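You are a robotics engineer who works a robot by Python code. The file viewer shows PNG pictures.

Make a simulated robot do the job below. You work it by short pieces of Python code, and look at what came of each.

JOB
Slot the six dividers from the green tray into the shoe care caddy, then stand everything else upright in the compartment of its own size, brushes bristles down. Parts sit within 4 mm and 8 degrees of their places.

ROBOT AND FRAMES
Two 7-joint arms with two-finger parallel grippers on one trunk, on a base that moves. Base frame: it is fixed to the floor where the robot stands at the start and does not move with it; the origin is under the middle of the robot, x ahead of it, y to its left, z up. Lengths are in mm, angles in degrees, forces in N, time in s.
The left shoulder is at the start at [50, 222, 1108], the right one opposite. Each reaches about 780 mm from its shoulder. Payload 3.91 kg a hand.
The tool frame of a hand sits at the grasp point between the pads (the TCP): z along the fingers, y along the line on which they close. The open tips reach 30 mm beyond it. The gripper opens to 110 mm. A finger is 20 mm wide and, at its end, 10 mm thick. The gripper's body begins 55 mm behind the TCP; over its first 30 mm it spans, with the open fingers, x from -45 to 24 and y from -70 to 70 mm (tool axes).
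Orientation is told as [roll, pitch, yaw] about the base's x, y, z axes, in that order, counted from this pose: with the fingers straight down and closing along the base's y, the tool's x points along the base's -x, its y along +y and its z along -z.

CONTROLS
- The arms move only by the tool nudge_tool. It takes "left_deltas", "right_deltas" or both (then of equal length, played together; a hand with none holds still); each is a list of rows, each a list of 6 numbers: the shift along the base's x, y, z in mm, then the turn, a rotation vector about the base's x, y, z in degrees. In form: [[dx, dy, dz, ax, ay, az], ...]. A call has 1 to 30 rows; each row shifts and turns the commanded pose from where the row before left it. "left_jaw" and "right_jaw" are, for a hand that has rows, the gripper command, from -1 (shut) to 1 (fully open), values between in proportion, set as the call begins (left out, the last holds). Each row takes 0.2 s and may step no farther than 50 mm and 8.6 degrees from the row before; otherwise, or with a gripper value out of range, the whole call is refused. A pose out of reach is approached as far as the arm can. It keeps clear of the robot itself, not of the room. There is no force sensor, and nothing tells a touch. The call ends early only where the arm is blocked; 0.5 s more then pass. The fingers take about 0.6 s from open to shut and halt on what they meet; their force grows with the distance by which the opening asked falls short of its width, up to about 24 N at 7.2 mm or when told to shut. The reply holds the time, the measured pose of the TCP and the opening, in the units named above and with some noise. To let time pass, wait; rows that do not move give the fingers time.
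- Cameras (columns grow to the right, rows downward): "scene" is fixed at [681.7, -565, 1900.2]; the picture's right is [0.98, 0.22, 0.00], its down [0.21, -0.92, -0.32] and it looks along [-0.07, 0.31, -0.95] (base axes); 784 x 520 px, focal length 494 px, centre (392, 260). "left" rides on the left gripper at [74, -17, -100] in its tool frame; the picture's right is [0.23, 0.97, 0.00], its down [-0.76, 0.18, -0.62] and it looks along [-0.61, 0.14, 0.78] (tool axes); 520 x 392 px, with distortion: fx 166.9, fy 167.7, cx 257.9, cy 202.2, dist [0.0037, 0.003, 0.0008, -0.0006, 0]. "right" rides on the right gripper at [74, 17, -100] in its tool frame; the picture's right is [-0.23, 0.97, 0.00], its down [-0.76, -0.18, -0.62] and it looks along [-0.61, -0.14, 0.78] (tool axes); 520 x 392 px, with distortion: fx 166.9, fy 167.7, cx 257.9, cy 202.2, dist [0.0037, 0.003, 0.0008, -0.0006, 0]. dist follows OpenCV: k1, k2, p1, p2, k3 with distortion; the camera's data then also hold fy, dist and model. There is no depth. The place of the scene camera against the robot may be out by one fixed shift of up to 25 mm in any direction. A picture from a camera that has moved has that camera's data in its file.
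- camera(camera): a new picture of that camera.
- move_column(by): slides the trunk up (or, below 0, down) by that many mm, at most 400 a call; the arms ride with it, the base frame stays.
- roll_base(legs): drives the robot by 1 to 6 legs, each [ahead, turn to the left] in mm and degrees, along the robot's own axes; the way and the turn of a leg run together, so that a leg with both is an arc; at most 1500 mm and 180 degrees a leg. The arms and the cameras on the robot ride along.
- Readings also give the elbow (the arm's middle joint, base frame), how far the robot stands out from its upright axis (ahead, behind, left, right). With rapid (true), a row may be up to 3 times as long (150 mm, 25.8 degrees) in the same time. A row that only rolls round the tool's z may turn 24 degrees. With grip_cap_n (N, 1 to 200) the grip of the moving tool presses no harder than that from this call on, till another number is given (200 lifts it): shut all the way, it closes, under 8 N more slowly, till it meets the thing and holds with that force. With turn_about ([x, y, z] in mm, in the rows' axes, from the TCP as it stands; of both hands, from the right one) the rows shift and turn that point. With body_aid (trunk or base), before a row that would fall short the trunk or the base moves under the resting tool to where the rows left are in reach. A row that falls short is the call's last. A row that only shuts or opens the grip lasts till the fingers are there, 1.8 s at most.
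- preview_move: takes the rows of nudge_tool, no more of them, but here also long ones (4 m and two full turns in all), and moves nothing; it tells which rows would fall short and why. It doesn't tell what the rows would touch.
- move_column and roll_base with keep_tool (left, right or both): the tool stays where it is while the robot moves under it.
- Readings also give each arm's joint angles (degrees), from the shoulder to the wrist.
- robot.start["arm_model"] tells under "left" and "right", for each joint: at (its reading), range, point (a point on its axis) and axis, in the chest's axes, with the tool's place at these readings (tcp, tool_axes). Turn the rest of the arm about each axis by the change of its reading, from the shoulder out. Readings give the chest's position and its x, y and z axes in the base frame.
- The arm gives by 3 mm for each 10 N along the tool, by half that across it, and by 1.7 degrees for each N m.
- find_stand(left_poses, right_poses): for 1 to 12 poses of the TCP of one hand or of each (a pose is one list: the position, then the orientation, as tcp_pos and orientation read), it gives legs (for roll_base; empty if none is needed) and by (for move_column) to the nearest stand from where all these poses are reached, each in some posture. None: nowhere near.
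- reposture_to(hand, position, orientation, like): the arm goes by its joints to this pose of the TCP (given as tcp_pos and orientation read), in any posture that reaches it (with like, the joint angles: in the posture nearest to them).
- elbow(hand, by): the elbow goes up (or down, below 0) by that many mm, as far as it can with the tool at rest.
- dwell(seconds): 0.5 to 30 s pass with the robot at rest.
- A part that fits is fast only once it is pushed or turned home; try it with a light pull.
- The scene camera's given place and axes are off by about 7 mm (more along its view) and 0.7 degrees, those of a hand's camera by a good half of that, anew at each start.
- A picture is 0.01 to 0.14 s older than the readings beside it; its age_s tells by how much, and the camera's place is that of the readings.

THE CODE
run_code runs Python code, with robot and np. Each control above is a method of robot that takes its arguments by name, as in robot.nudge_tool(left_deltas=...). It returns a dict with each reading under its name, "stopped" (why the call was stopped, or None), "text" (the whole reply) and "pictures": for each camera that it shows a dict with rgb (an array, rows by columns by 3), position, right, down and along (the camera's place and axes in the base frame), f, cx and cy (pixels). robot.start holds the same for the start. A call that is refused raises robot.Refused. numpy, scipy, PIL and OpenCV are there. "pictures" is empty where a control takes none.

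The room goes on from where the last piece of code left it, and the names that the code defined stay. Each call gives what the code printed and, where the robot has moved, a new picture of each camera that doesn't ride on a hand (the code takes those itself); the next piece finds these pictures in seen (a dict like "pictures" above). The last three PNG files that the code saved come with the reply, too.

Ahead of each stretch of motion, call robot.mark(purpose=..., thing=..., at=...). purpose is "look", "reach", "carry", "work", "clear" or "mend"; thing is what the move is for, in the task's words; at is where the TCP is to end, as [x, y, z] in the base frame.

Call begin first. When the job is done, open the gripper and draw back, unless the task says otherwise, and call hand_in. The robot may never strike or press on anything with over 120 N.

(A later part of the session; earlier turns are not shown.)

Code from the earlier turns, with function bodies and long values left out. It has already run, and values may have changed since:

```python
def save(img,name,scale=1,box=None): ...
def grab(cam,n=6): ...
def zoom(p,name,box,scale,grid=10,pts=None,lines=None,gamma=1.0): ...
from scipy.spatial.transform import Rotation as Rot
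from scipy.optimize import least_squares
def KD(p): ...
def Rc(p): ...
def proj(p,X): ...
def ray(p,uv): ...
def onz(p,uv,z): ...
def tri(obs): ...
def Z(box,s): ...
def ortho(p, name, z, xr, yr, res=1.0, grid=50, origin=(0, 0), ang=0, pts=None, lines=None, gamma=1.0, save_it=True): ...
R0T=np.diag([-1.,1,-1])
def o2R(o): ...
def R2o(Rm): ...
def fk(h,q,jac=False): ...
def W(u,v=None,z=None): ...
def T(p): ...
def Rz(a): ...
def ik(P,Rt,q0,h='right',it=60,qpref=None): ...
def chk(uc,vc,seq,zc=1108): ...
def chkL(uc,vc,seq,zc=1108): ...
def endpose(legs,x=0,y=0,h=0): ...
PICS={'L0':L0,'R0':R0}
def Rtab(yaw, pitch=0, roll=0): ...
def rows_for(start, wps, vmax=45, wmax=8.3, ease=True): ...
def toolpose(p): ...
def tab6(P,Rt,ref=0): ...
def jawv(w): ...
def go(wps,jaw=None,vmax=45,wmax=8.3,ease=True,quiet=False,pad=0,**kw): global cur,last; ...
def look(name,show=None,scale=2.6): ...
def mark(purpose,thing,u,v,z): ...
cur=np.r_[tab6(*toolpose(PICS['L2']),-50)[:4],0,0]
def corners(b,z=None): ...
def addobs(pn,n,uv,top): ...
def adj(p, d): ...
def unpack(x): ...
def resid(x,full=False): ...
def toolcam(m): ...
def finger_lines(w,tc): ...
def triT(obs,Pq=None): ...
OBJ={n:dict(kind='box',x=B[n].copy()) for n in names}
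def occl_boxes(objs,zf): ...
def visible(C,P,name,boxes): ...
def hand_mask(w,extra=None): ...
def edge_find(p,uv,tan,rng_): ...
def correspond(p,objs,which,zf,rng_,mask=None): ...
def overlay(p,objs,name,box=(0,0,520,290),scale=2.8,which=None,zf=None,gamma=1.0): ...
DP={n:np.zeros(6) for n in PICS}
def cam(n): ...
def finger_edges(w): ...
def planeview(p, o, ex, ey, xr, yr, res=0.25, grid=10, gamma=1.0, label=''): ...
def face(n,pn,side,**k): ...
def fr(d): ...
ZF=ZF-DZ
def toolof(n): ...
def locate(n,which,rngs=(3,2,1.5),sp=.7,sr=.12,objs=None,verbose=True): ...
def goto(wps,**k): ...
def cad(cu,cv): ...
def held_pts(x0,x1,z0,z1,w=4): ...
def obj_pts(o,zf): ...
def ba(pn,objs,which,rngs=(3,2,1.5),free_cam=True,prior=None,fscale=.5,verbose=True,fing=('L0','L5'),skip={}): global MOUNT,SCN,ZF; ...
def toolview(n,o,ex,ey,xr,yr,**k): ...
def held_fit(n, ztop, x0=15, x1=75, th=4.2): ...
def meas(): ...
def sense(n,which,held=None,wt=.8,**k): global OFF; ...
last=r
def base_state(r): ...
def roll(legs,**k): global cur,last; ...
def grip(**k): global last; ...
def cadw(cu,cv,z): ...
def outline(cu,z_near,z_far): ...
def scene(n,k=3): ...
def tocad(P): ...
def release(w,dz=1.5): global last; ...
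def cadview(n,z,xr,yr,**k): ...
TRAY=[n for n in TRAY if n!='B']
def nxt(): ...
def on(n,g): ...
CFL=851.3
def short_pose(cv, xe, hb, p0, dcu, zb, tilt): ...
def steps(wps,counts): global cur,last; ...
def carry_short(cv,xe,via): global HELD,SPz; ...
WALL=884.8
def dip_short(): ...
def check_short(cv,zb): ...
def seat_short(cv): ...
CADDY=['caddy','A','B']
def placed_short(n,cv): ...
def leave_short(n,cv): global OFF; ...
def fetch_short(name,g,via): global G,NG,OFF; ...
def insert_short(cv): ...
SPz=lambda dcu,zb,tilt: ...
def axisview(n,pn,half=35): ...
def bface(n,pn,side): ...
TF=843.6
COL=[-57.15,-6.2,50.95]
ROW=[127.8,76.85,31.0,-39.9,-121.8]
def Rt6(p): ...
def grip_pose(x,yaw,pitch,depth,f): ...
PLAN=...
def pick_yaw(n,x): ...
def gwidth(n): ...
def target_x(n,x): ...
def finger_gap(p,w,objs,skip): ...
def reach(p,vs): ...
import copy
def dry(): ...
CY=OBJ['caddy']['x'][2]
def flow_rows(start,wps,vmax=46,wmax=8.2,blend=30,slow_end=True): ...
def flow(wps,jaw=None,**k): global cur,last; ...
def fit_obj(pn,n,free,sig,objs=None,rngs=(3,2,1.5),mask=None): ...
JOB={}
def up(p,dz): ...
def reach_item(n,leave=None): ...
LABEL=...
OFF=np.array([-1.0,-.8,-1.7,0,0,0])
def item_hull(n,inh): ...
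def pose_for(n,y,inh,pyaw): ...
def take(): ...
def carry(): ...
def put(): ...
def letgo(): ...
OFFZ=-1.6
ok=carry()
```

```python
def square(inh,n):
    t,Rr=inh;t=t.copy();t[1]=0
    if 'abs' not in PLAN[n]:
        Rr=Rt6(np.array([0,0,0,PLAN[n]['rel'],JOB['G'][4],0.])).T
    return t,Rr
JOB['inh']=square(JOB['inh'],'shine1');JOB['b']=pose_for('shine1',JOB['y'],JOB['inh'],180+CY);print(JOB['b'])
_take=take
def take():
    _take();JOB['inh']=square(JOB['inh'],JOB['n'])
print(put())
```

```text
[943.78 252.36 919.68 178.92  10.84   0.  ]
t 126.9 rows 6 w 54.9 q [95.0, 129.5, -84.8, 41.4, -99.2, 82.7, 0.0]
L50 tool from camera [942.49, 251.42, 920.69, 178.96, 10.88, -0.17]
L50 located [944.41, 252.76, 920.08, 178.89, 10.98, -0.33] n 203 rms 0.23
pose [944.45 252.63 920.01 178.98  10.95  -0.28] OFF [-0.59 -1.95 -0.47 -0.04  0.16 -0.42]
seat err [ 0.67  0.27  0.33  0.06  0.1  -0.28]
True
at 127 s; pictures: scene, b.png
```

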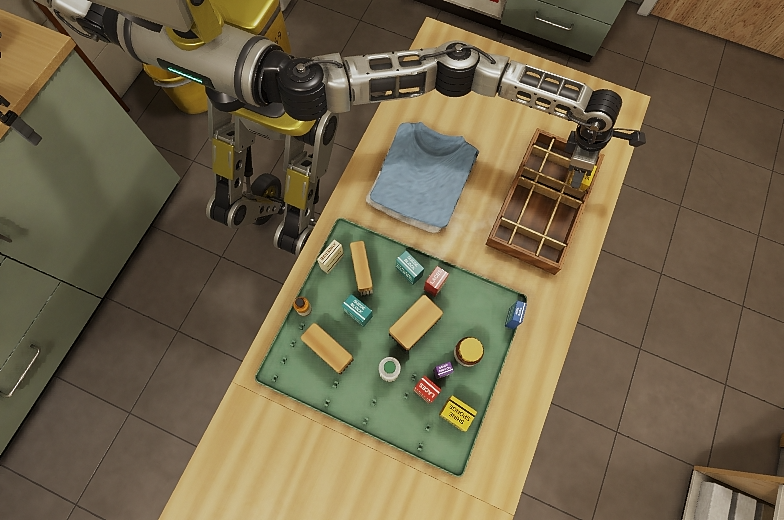

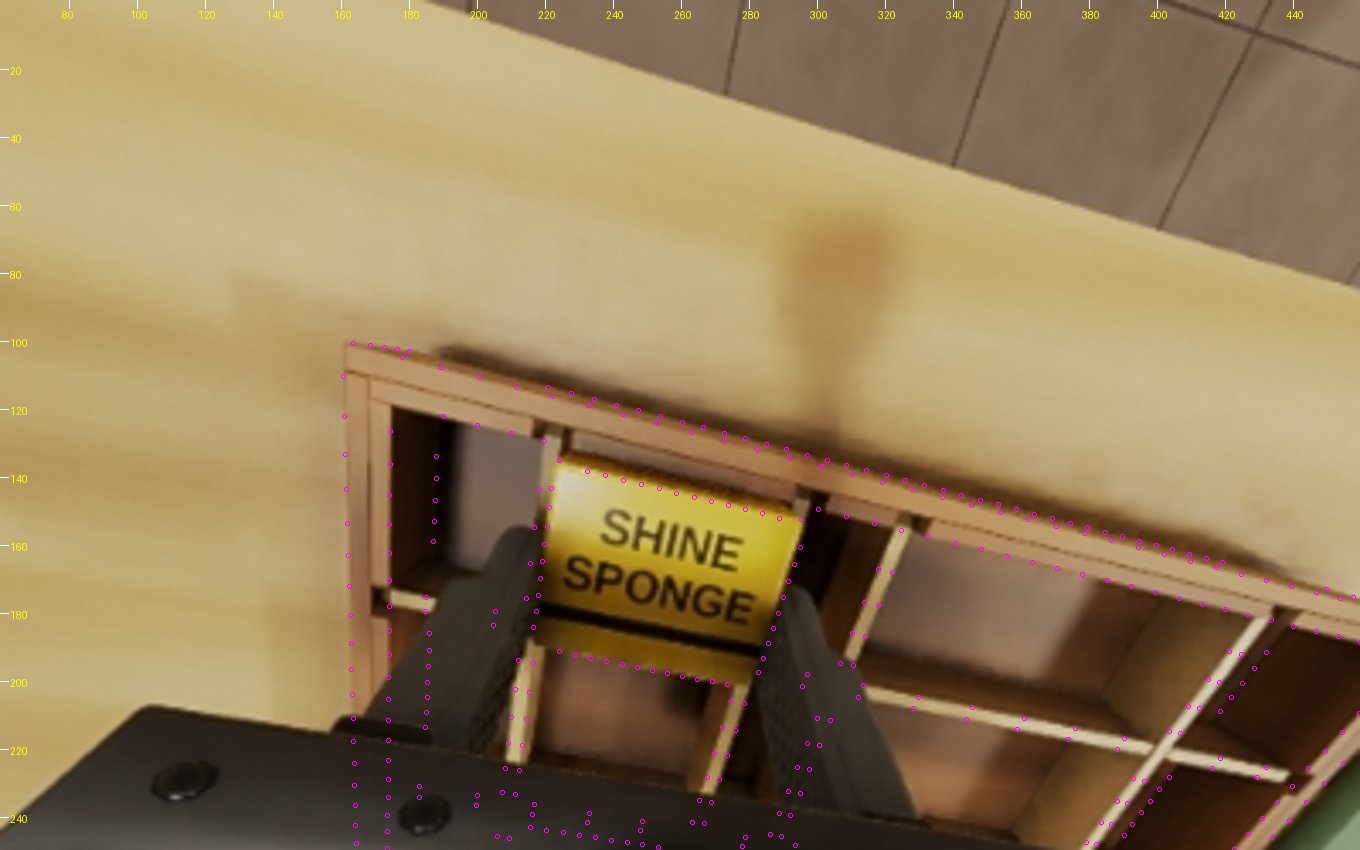

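```python
def reach_item(n,leave=None):
    P=PLAN[n];x=OBJ[n]['x'];a=grip_pose(x,pick_yaw(n,x),P['pitch'],P['depth'],P['f']);h=up(a,P['depth']+9)
    here=cur+OFF;w=min(110,gwidth(n)+P['op']);zt=max(972,h[2]+15);top=up(h,zt-h[2])
    if leave:
        k=up(here,zt-here[2]);m=k+(top-k)*min(.5,45/np.linalg.norm((top-k)[:3]));mark('clear',leave,*m[:3])
        flow([k,m],blend=15,slow_end=False)
    mark('reach',LABEL[n],*a[:3])
    flow([top,h],jaw=w,blend=15)
    pn=nxt();e=sense(pn,TRAY+(['caddy'] if len(TRAY)<6 else []));print('hover err',e-h)
    o=fit_obj(pn,n,[0,1] if 'abs' in P else [0,1,2],[1,1] if 'abs' in P else [1,1,.7]);d=o['x']-OBJ[n]['x'];OBJ[n]['x']=o['x']
    overlay(cam(pn),OBJ,'a.png',which=TRAY);JOB.update(n=n,pn=pn)
    return np.abs(d[:3]).max()<1.6 and np.abs((e-h)[:2]).max()<3
letgo();print(reach_item('jar',leave='shine sponge'))
```

```text
released 63.7
t 128.8 rows 4 w 63.7 q [90.3, 129.3, -76.8, 50.0, -99.6, 90.3, 5.9]
t 131.8 rows 13 w 60.7 q [81.9, 77.8, -70.9, 38.9, -99.7, 95.7, 20.2]
L51 tool from camera [866.67, -223.62, 938.05, 150.34, -0.01, 0.14]
L51 located [867.76, -222.98, 937.94, 150.38, 0.07, 0.09] n 226 rms 0.36
pose [ 867.53 -223.05  938.    150.35    0.      0.14] OFF [-0.62 -2.26 -2.61  0.24  0.07 -0.01]
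hover err [-0.03 -0.32 -1.02  0.35  0.    0.14]
fit jar d [0.24 0.04] sd [0.17 0.16] n 29 rms 0.35
True
at 132 s; pictures: scene, a.png
```

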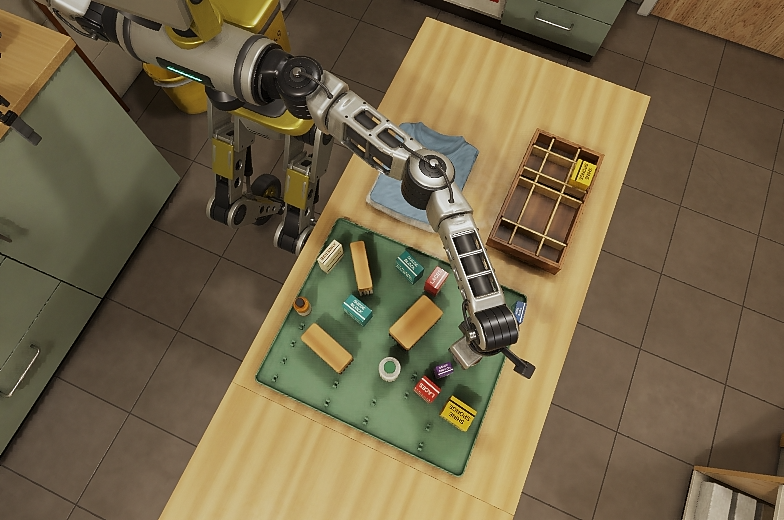

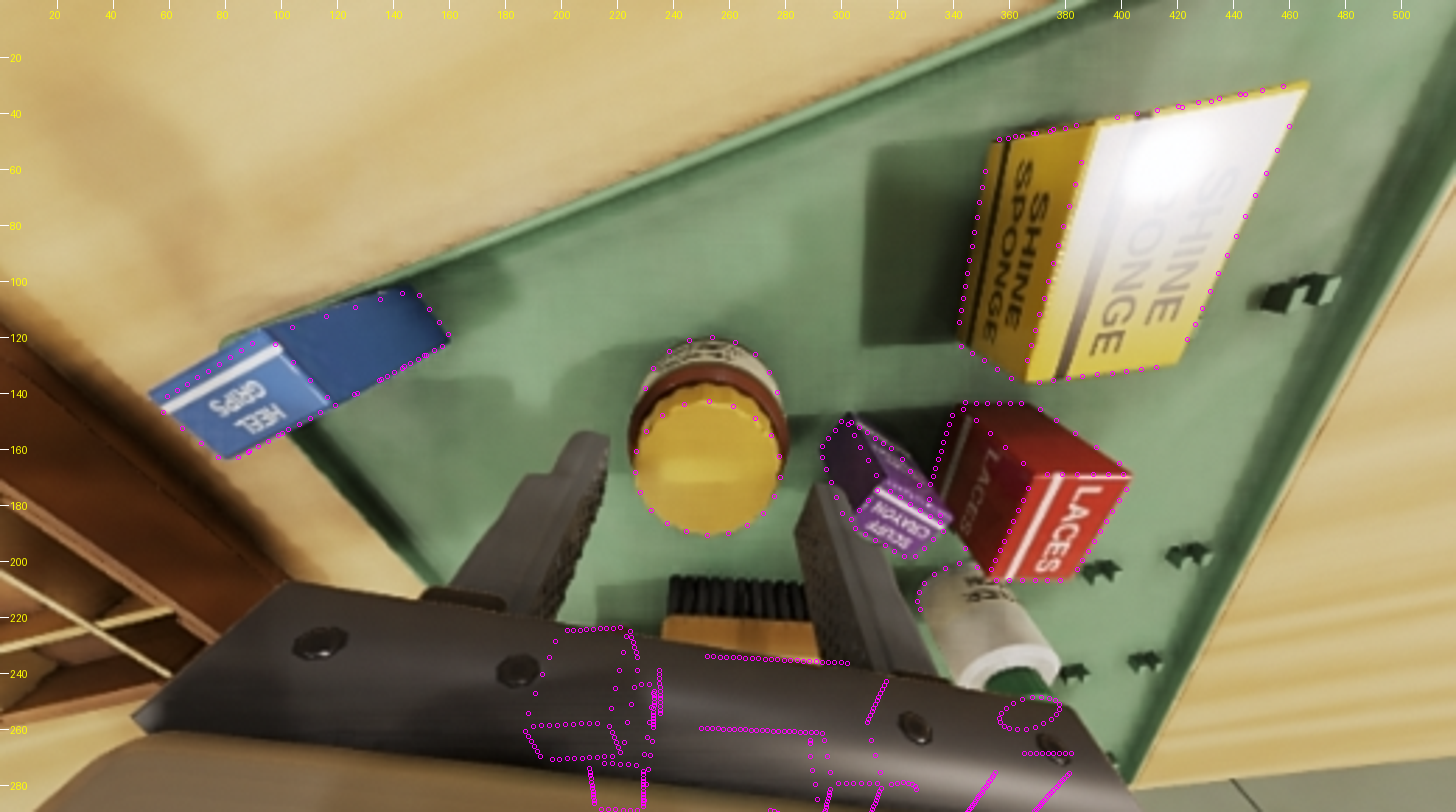

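```python
take();ok=carry();print(ok)
```

```text
grip 47.3 [ 867.24 -223.29  918.    149.7    -0.1     0.  ]
L52 tool from camera [866.65, -223.4, 917.56, 149.84, -0.05, -0.0]
L52 located [868.09, -222.88, 916.88, 149.79, -0.03, -0.16] n 223 rms 0.36
pose [ 867.92 -222.96  917.1   149.76   -0.06   -0.1 ] OFF [-0.51 -2.54 -2.02 -0.12 -0.02 -0.1 ]
fit jar d [0.11 0.03] sd [0.15 0.21] n 22 rms 0.30
in hand [-0.25 -0.07 16.87] yaw off 0.00 pitch -0.03 roll -0.16
t 137.2 rows 16 w 47.3 q [84.8, 132.7, -81.4, 46.6, -90.9, 95.9, 2.3]
L53 tool from camera [896.49, 253.38, 966.12, 178.76, -0.05, -0.15]
L53 located [897.48, 253.58, 965.53, 178.69, -0.06, -0.17] n 321 rms 0.22
pose [897.54 253.61 965.58 178.7   -0.03  -0.18] OFF [-0.88 -2.1  -1.1  -0.22 -0.01 -0.18]
hover err [-0.37  0.44  0.5  -0.22 -0.01 -0.18]
fit jar d [-0.09  0.2   0.17] sd [0.28 0.23 0.56] n 20 rms 0.30
True
at 137 s; pictures: scene, a.png
```

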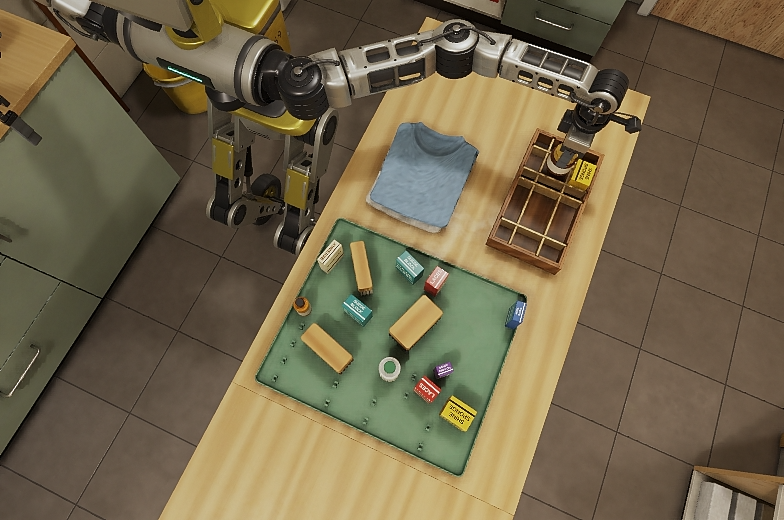

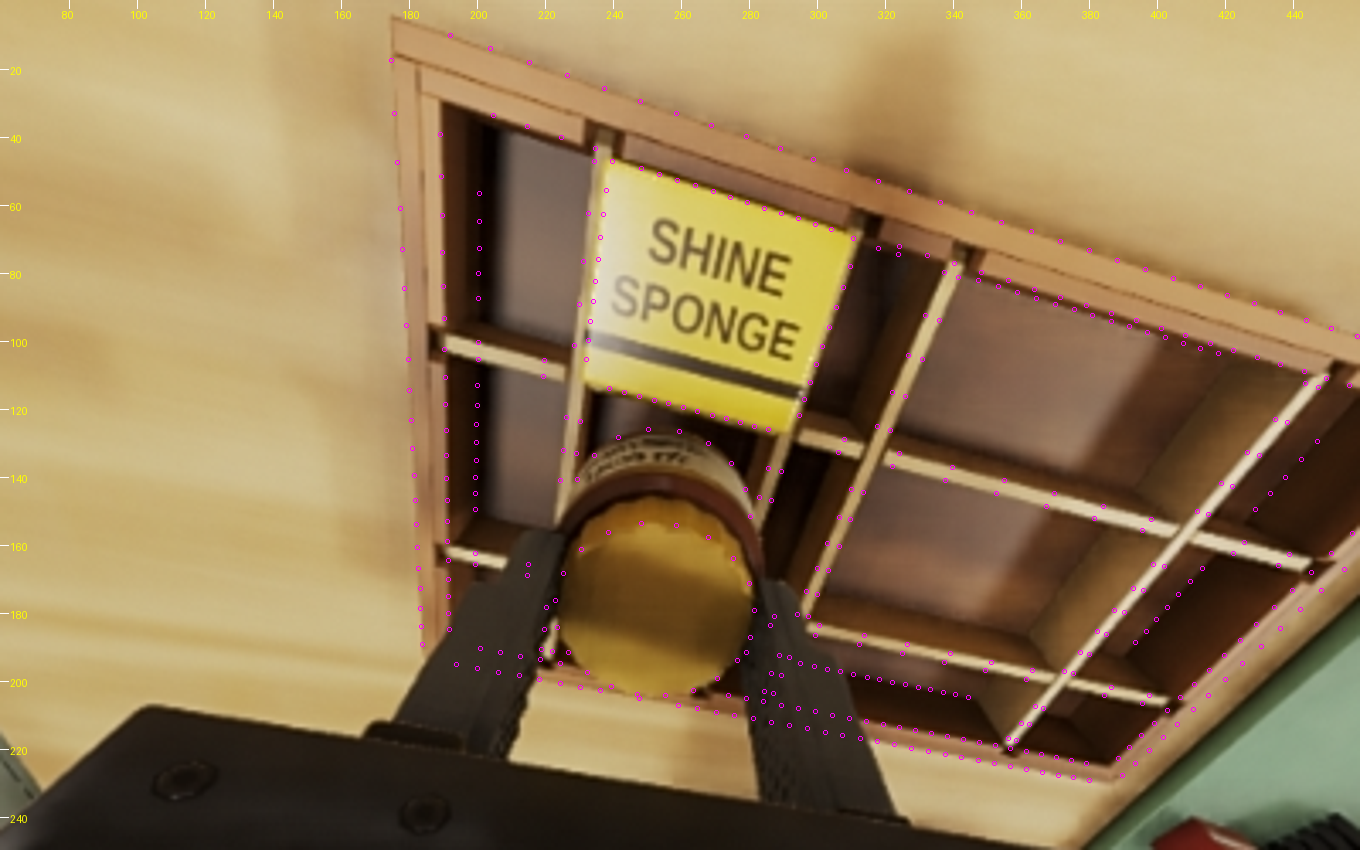

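```python
ok=put();print(ok)
O3={k:OBJ[k] for k in TRAY}
for n,sgn in(('blue',None),('bees',None),('purple',None)):
    best=None
    for sh in(-1.5,0,1.5):
        oo=copy.deepcopy(O3);x=oo[n]['x'];x[4]=20.3;x[:2]+=sh*Rz(x[2])[:2,1]
        pl={'blue':['S','L5','L29','L47','L51','L52'],'bees':['S','L0','L1','L3','L4','L5','L6','L17'],'purple':['S','L4','L7','L29','L51','L52']}[n]
        dp=copy.deepcopy(DP);ba(pl,oo,[n],rngs=(1.5,1.2),free_cam=False);DP.update(dp)
if ok: letgo();print(reach_item('suede2',leave='jar'))
```

```text
t 138.7 rows 6 w 47.3 q [90.1, 132.9, -87.8, 47.2, -91.7, 91.6, 2.6]
L54 tool from camera [897.48, 253.21, 924.99, 178.74, -0.0, -0.05]
L54 located [898.25, 253.44, 925.3, 178.73, 0.03, -0.14] n 293 rms 0.25
pose [898.35 253.6  925.34 178.76   0.02  -0.13] OFF [-0.43 -1.68  0.21 -0.27  0.04 -0.22]
seat err [ 0.45  0.43  0.76 -0.16  0.04 -0.13]
True
n 158 rms 0.299 mount [4.15, 2.76, 4.43, -0.07, 0.22, -0.29] [0.01, 0.01, 0.01, 0.01, 0.01, 0.01] ZF [843.44 841.01]
blue    [924.63, -114.28, -82.5, 42.38, 18.33, 912.79] sd [0.2, 0.2, 0.3, 0.3, 0.2, 0.2]
n 224 rms 0.345 mount [4.15, 2.76, 4.43, -0.07, 0.22, -0.29] [0.01, 0.01, 0.01, 0.01, 0.01, 0.01] ZF [843.44 841.01]
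blue    [926.51, -113.99, -82.9, 41.9, 20.01, 913.21] sd [0.2, 0.2, 0.2, 0.2, 0.1, 0.2]
n 236 rms 0.279 mount [4.15, 2.76, 4.43, -0.07, 0.22, -0.29] [0.01, 0.01, 0.01, 0.01, 0.01, 0.01] ZF [843.44 841.01]
blue    [927.34, -113.65, -83.79, 41.98, 20.55, 912.97] sd [0.2, 0.2, 0.2, 0.2, 0.1, 0.2]
n 395 rms 0.205 mount [4.15, 2.76, 4.43, -0.07, 0.22, -0.29] [0.01, 0.01, 0.01, 0.01, 0.01, 0.01] ZF [843.44 841.01]
bees    [518.97, -157.47, 77.14, 56.49, 20.88, 908.2] sd [0.2, 0.2, 0.2, 0.2, 0.1, 0.2]
n 357 rms 0.273 mount [4.15, 2.76, 4.43, -0.07, 0.22, -0.29] [0.01, 0.01, 0.01, 0.01, 0.01, 0.01] ZF [843.44 841.01]
bees    [517.89, -157.14, 77.01, 56.75, 17.31, 908.89] sd [0.2, 0.2, 0.3, 0.2, 0.2, 0.3]
n 337 rms 0.243 mount [4.15, 2.76, 4.43, -0.07, 0.22, -0.29] [0.01, 0.01, 0.01, 0.01, 0.01, 0.01] ZF [843.44 841.01]
bees    [517.32, -157.0, 76.94, 56.62, 17.54, 908.84] sd [0.2, 0.2, 0.3, 0.2, 0.2, 0.3]
n 189 rms 0.248 mount [4.15, 2.76, 4.43, -0.07, 0.22, -0.29] [0.01, 0.01, 0.01, 0.01, 0.01, 0.01] ZF [843.44 841.01]
purple  [833.14, -281.28, 43.15, 30.32, 20.21, 902.97] sd [0.2, 0.2, 0.3, 0.2, 0.2, 0.3]
n 172 rms 0.283 mount [4.15, 2.76, 4.43, -0.07, 0.22, -0.29] [0.01, 0.01, 0.01, 0.01, 0.01, 0.01] ZF [843.44 841.01]
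purple  [832.42, -280.43, 42.89, 30.1, 19.6, 903.13] sd [0.2, 0.2, 0.4, 0.2, 0.2, 0.3]
n 134 rms 0.256 mount [4.15, 2.76, 4.43, -0.07, 0.22, -0.29] [0.01, 0.01, 0.01, 0.01, 0.01, 0.01] ZF [843.44 841.01]
purple  [830.66, -278.48, 43.32, 29.89, 20.25, 903.51] sd [0.2, 0.2, 0.5, 0.3, 0.3, 0.3]
released 55.2
t 140.5 rows 4 w 55.2 q [85.8, 137.1, -80.4, 62.3, -90.4, 97.5, 5.7]
t 143.8 rows 15 w 68.1 q [80.6, 89.2, -76.7, 104.9, -89.2, 94.0, 0.5]
L55 tool from camera [621.23, -240.96, 937.44, 75.37, -0.14, -0.13]
L55 located [621.45, -241.16, 937.8, 75.23, -0.13, -0.16] n 261 rms 0.30
pose [ 621.32 -241.16  937.72   75.26   -0.16   -0.13] OFF [-1.21 -2.21 -1.35  0.27 -0.16 -0.23]
hover err [-0.77 -0.54  0.    0.38 -0.16 -0.13]
fit suede2 d [ 0.18 -0.06  0.04] sd [0.14 0.11 0.36] n 57 rms 0.25
True
at 144 s; pictures: scene, b.png, a.png
```

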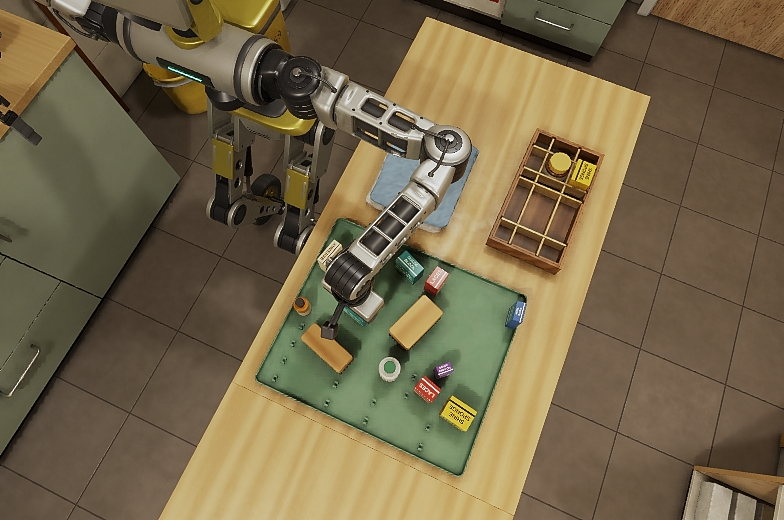

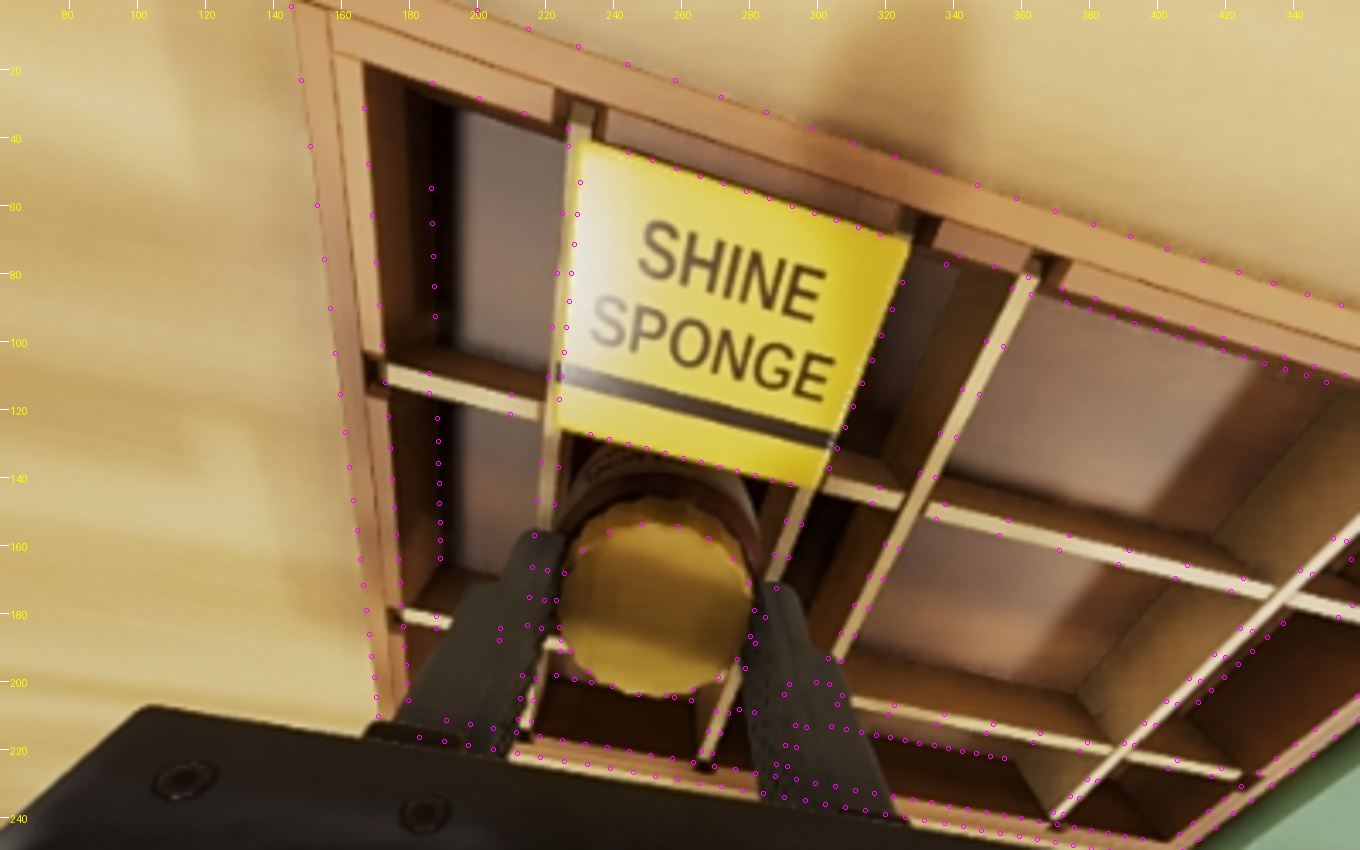

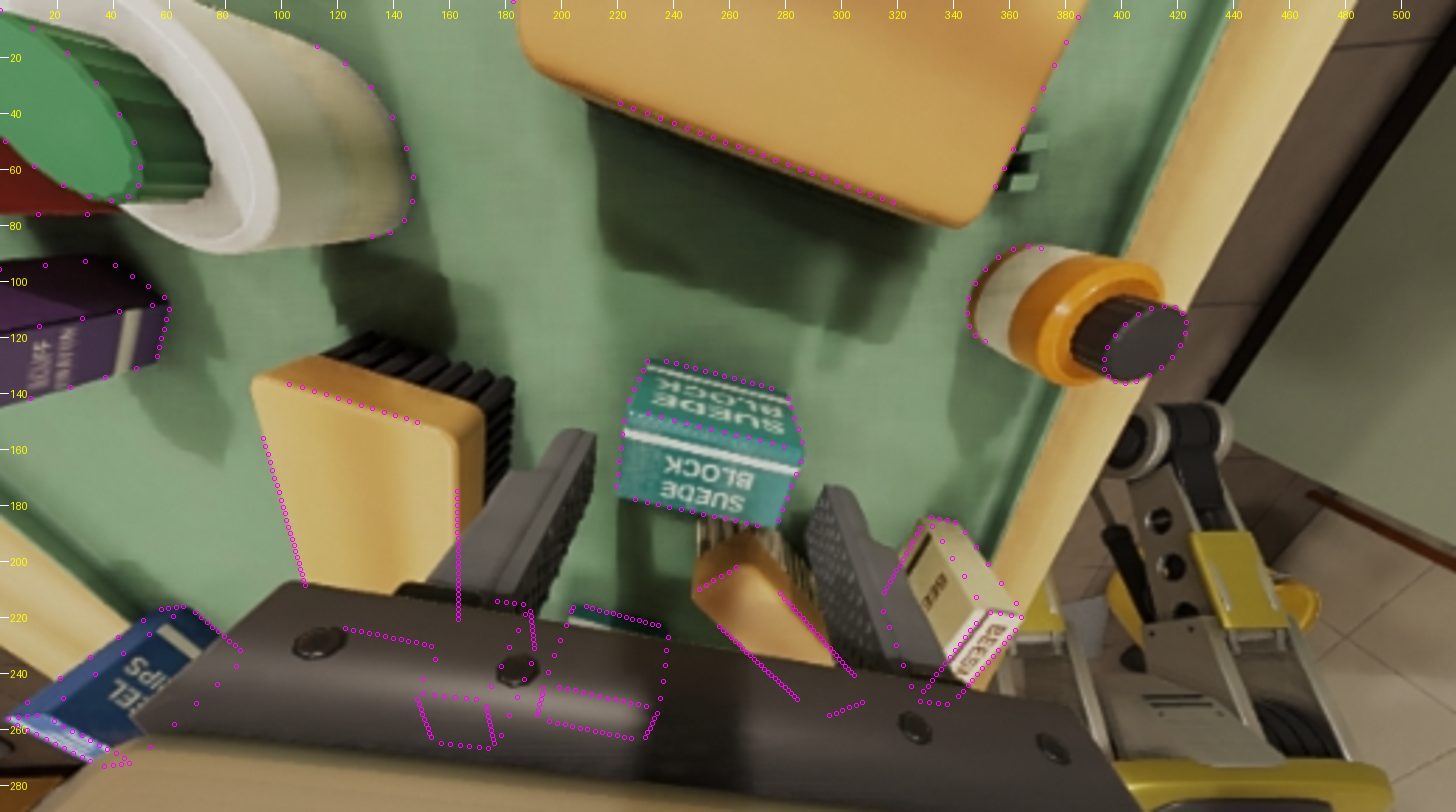

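```python
OBJ['blue']['x']=np.array([927.34,-113.65,-83.79,42.1,20.5,913.0]);OBJ['bees']['x']=np.array([518.97,-157.47,77.14,56.5,20.6,908.3]);OBJ['purple']['x']=np.array([833.14,-281.28,43.15,30.3,20.4,903.0])
def cycle(nxt_):
    n=JOB['n'];take()
    if not carry(): print('CHECK hover');return
    if not put(): print('CHECK seat');return
    letgo()
    if nxt_: print('next ok',reach_item(nxt_,leave=LABEL[n]))
cycle('brN')
```

```text
grip 56.0 [ 621.95 -240.72  913.2    74.7    -0.2    -0.1 ]
L56 tool from camera [621.47, -240.66, 913.37, 74.69, -0.07, -0.05]
L56 located [622.19, -240.23, 913.1, 74.78, -0.22, -0.12] n 153 rms 0.27
pose [ 622.14 -240.33  913.12   74.75   -0.21   -0.11] OFF [-1.34 -1.86 -1.07 -0.03 -0.29 -0.23]
fit suede2 d [-0.01 -0.01  0.13] sd [0.29 0.14 0.39] n 43 rms 0.33
in hand [ 0.48 -0.17 14.38] yaw off -0.27 pitch -0.22 roll -0.12
t 149.8 rows 18 w 56.0 q [87.2, 145.1, -82.9, 67.9, -89.9, 96.3, 11.5]
L57 tool from camera [845.95, 255.63, 961.7, 178.97, -0.32, -0.07]
L57 located [846.67, 255.04, 961.58, 179.01, -0.3, -0.17] n 325 rms 0.23
pose [846.72 254.91 961.56 179.05  -0.38  -0.14] OFF [-0.91 -1.14 -1.33  0.13 -0.16 -0.14]
hover err [ 0.44  0.71  0.27  0.13 -0.16 -0.14]
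fit suede2 d [-0.11  0.04 -0.4 ] sd [0.21 0.18 0.39] n 42 rms 0.21
t 151.4 rows 6 w 56.0 q [91.1, 145.5, -88.7, 68.8, -91.6, 91.8, 11.9]
L58 tool from camera [845.81, 252.53, 921.4, 179.02, -0.19, -0.14]
L58 located [846.6, 253.57, 921.07, 178.98, -0.13, -0.21] n 246 rms 0.27
pose [846.72 253.56 921.12 178.99  -0.2   -0.17] OFF [-0.47 -1.78 -0.35  0.13 -0.06 -0.24]
seat err [ 0.44 -0.63  0.32  0.07  0.02 -0.17]
released 63.0
t 153.2 rows 4 w 63.0 q [95.2, 146.8, -77.0, 81.0, -97.2, 105.0, 16.2]
t 156.1 rows 13 w 42.7 q [80.8, 105.3, -78.2, 126.2, -86.5, 91.0, 56.5]
L59 tool from camera [589.16, -153.04, 936.1, 125.73, 0.12, -0.16]
L59 located [588.73, -153.71, 937.06, 125.74, 0.0, -0.27] n 194 rms 0.29
pose [ 588.65 -153.57  937.11  125.8     0.04   -0.2 ] OFF [-1.18 -2.96 -1.02  0.21 -0.04 -0.27]
hover err [-0.71 -1.18  0.44  0.15  0.04 -0.2 ]
fit brN d [ 0.07  0.17 -0.2 ] sd [0.13 0.16 0.22] n 56 rms 0.19
next ok True
at 156 s; pictures: scene, b.png, a.png
```

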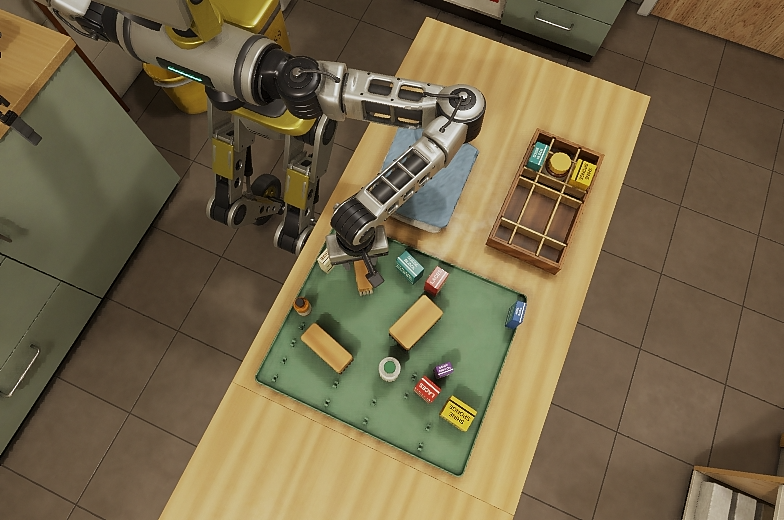

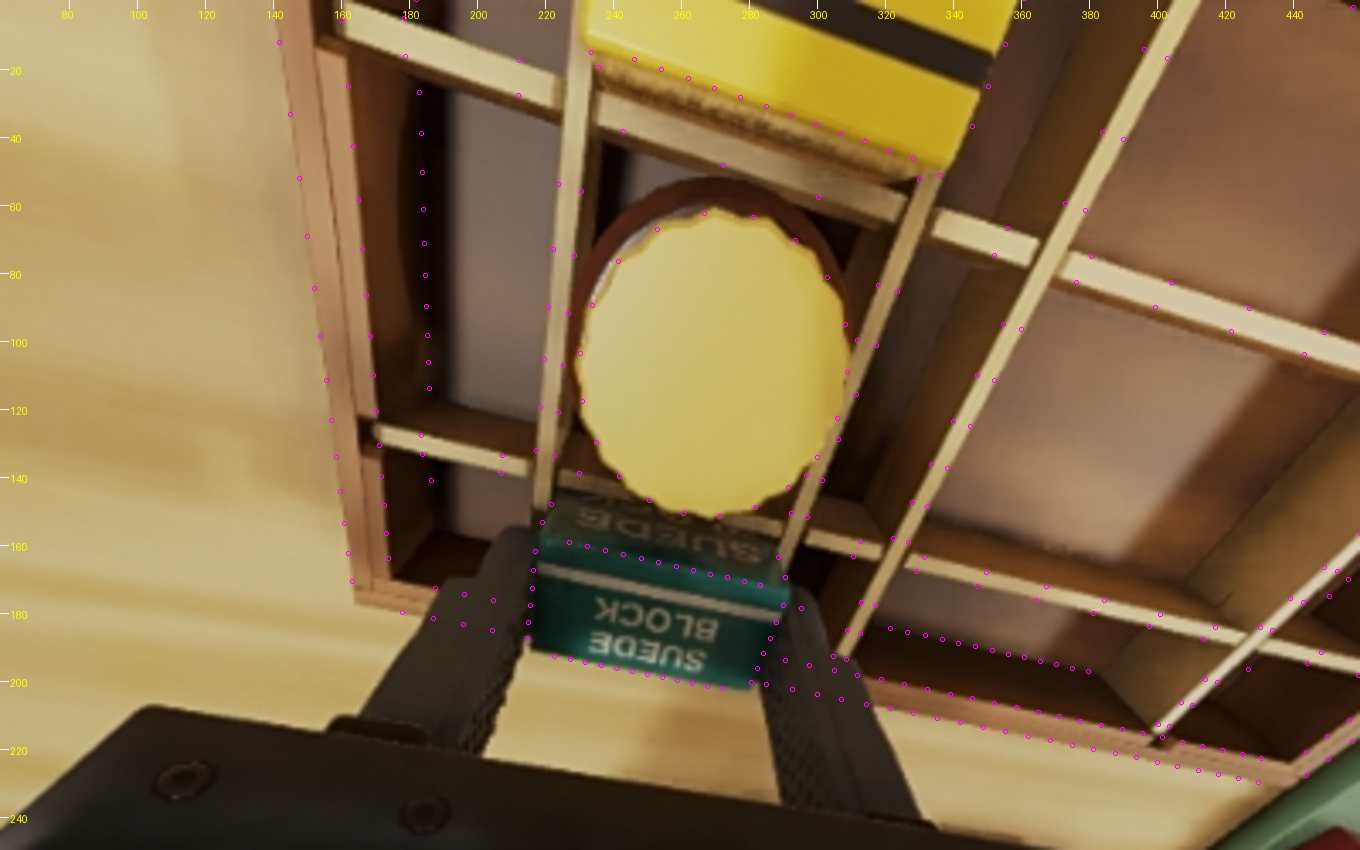

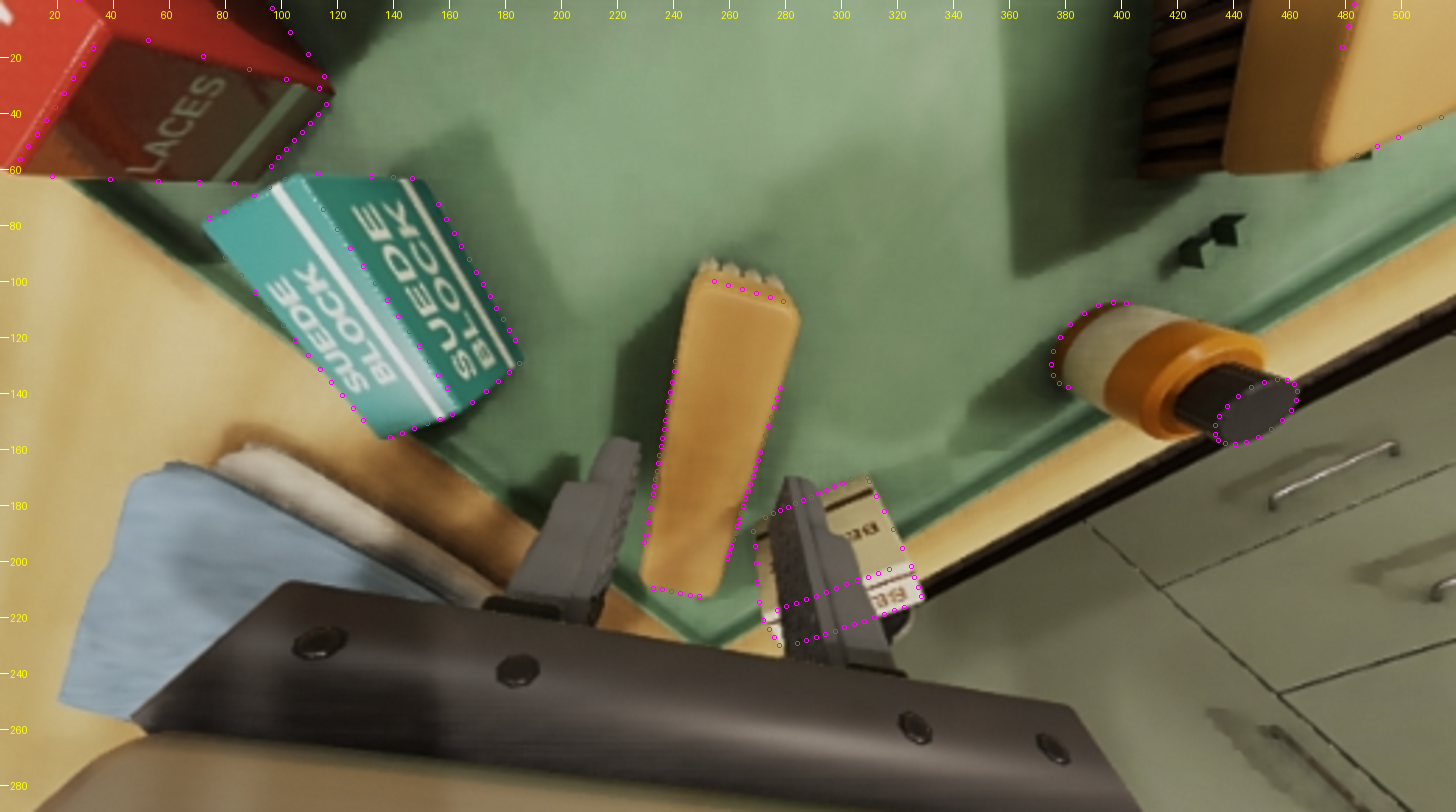

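```python
cycle('brM')
```

```text
grip 30.2 [ 589.9  -153.12  913.3   125.3     0.      0.  ]
L60 tool from camera [588.92, -151.71, 912.05, 125.31, 0.23, -0.16]
L60 located [589.73, -151.97, 912.24, 125.23, 0.17, -0.1] n 113 rms 0.32
pose [ 589.77 -152.2   912.45  125.26    0.1    -0.06] OFF [-0.85 -2.93 -0.53 -0.09  0.08 -0.2 ]
fit brN d [ 0.46  0.64 -0.07] sd [0.15 0.15 0.29] n 19 rms 0.18
in hand [-0.26 -0.33 14.57] yaw off -0.15 pitch 0.17 roll -0.10
t 161.0 rows 14 w 30.2 q [87.7, 138.0, -82.9, 80.3, -89.1, 95.9, -59.0]
L61 tool from camera [845.03, 136.97, 960.57, 89.01, 0.06, 0.14]
L61 located [844.45, 137.45, 960.09, 89.05, 0.07, 0.1] n 154 rms 0.20
pose [844.3  137.41 960.15  89.03   0.     0.1 ] OFF [-1.05 -2.76 -1.89  0.11 -0.17  0.1 ]
hover err [-0.2   0.17 -0.29  0.11 -0.17  0.1 ]
fit brN d [ 0.26  0.   -0.35] sd [0.16 0.19 0.7 ] n 19 rms 0.23
t 162.5 rows 6 w 30.2 q [90.7, 138.4, -90.0, 80.9, -90.4, 90.5, -59.0]
L62 tool from camera [843.74, 137.97, 920.57, 89.1, 0.21, 0.13]
L62 located [844.22, 137.5, 920.28, 89.12, 0.14, -0.0] n 129 rms 0.15
pose [844.41 137.53 920.22  89.07   0.09  -0.  ] OFF [-1.14 -2.48 -0.66  0.21 -0.17  0.05]
seat err [-0.09  0.29  0.29  0.16 -0.08 -0.  ]
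released 38.7
t 164.4 rows 4 w 38.7 q [85.1, 138.0, -79.9, 88.5, -86.3, 96.4, -51.8]
t 167.6 rows 14 w 109.6 q [79.8, 75.6, -74.4, 91.9, -92.3, 88.8, -0.6]
L63 tool from camera [601.38, -331.31, 936.65, 74.08, 6.98, 0.0]
L63 located [601.72, -331.77, 937.87, 74.12, 6.97, 0.12] n 112 rms 0.26
pose [ 601.76 -331.67  937.64   74.11    6.98    0.03] OFF [-1.64 -2.11 -0.4   0.22 -0.1   0.08]
hover err [-0.51  0.37  1.35  0.16 -0.02  0.03]
fit brM d [-0.22  0.06 -0.36] sd [0.13 0.1  0.25] n 63 rms 0.18
next ok True
at 168 s; pictures: scene, b.png, a.png
```

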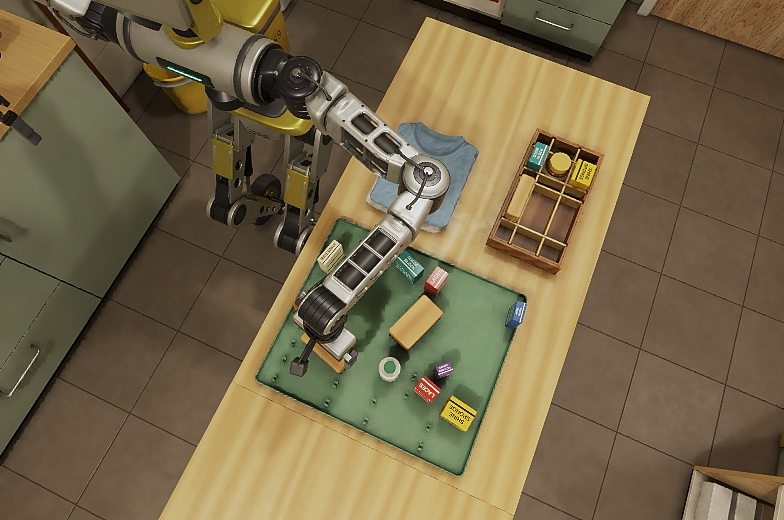

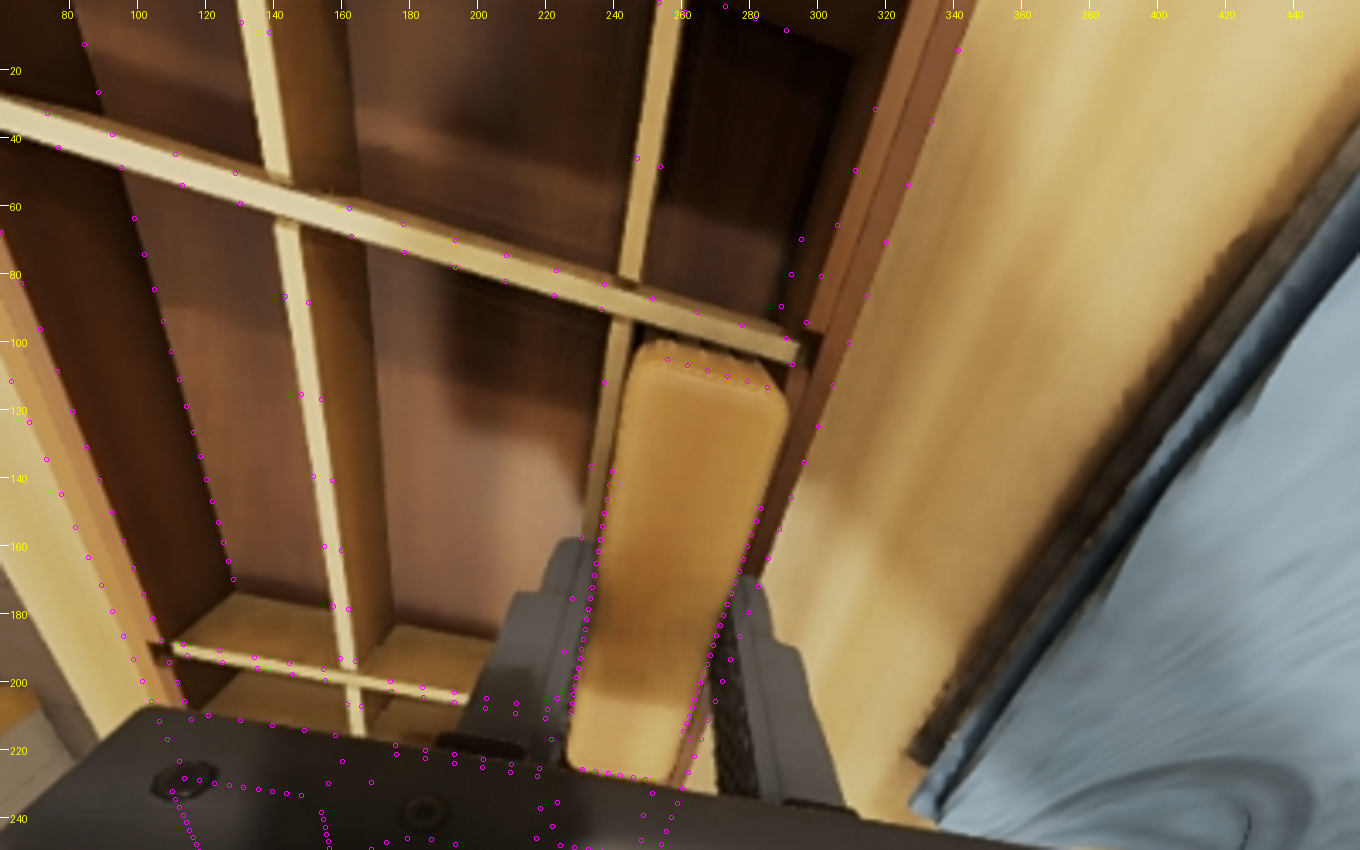

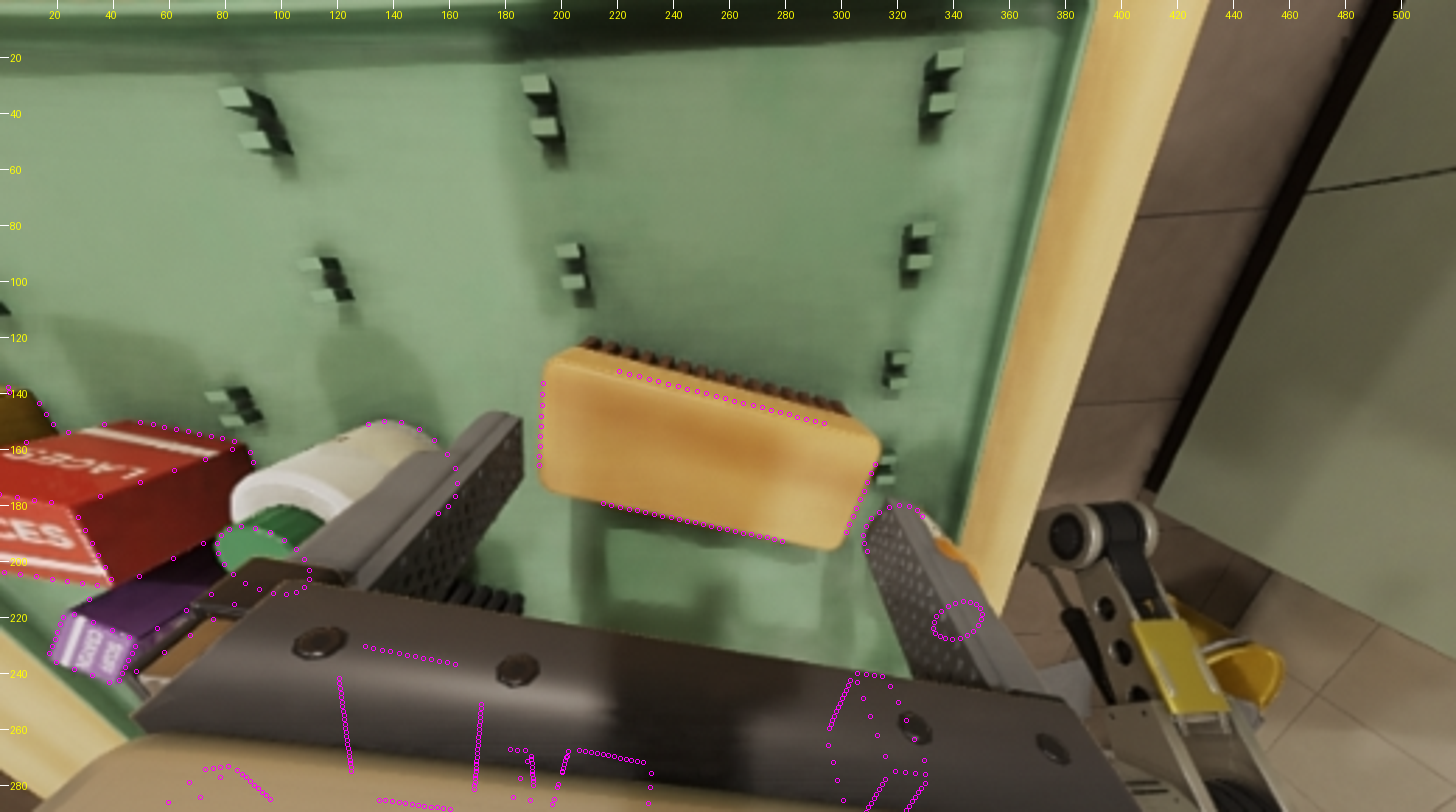

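```python
def descend_wide():
    n=JOB['n'];P=PLAN[n];x=OBJ[n]['x'];a=grip_pose(x,pick_yaw(n,x),P['pitch'],P['depth'],P['f'])
    OFF[3:]*=.5;OFF[2]=.5*(OFF[2]+OFFZ);goto(a,vmax=9,quiet=True,jaw=110);e=meas()-a;print('down err',e);return e[2]<2.2
def take(moved=False):
    n=JOB['n'];P=PLAN[n];x=OBJ[n]['x'];a=grip_pose(x,pick_yaw(n,x),P['pitch'],P['depth'],P['f'])
    if not moved:
        OFF[3:]*=.5;OFF[2]=.5*(OFF[2]+OFFZ);goto(a,vmax=14,quiet=True)
    r=grip()
    if abs(r['left_gripper_width']+.5-gwidth(n))>2.5: raise RuntimeError('width')
    TRAY.remove(n);pn=nxt();G=sense(pn,TRAY+['caddy']);L=toolof(pn)
    o=fit_obj(pn,n,[0,1] if 'abs' in P else [0,1,2],[1,1] if 'abs' in P else [1,1,.7]);OBJ[n]['x']=x=o['x']
    Rt=Rt6(L);t=(np.array([x[0],x[1],x[5]])-L[:3])@Rt;Rr=Rt.T@(Rz(x[2]) if 'abs' not in P else np.eye(3))
    JOB['G']=L;print('in hand',t,'yaw off %.2f'%(0 if 'abs' in P else L[3]-pick_yaw(n,x)),'pitch %.2f roll %.2f'%(L[4],L[5]));JOB['inh']=square((t,Rr),n)
if descend_wide(): take(True);print(carry())
```

```text
down err [ 0.79 -0.82  0.21 -0.08  0.1  -0.1 ]
grip 106.1 [ 602.88 -332.8   911.6    73.5     7.1     0.  ]
L64 tool from camera [602.89, -331.7, 910.74, 73.5, 6.96, -0.09]
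L64 located [602.33, -332.16, 910.75, 73.42, 6.97, -0.06] n 35 rms 0.27
pose [ 602.44 -332.29  910.92   73.45    7.02   -0.03] OFF [-1.28 -2.41 -1.37 -0.02 -0.03  0.01]
fit brM d [ 0.11  0.36 -0.13] sd [0.96 0.3  0.26] n 46 rms 0.11
in hand [ 4.54  0.28 13.89] yaw off -0.03 pitch 6.97 roll -0.06
t 174.0 rows 19 w 106.1 q [87.2, 120.6, -79.7, 48.1, -96.3, 90.5, 15.9]
L65 tool from camera [945.87, 135.37, 959.63, 179.0, 6.66, -0.21]
L65 located [946.21, 135.34, 959.33, 178.95, 6.67, -0.37] n 205 rms 0.28
pose [946.13 135.33 959.25 179.01   6.64  -0.34] OFF [-1.56 -2.61 -1.3   0.09 -0.32 -0.34]
hover err [-0.27 -0.2   0.3   0.09 -0.32 -0.34]
fit brM d [-0.61  0.01 -1.08] sd [0.15 1.   0.38] n 46 rms 0.16
True
at 174 s; pictures: scene, a.png
```

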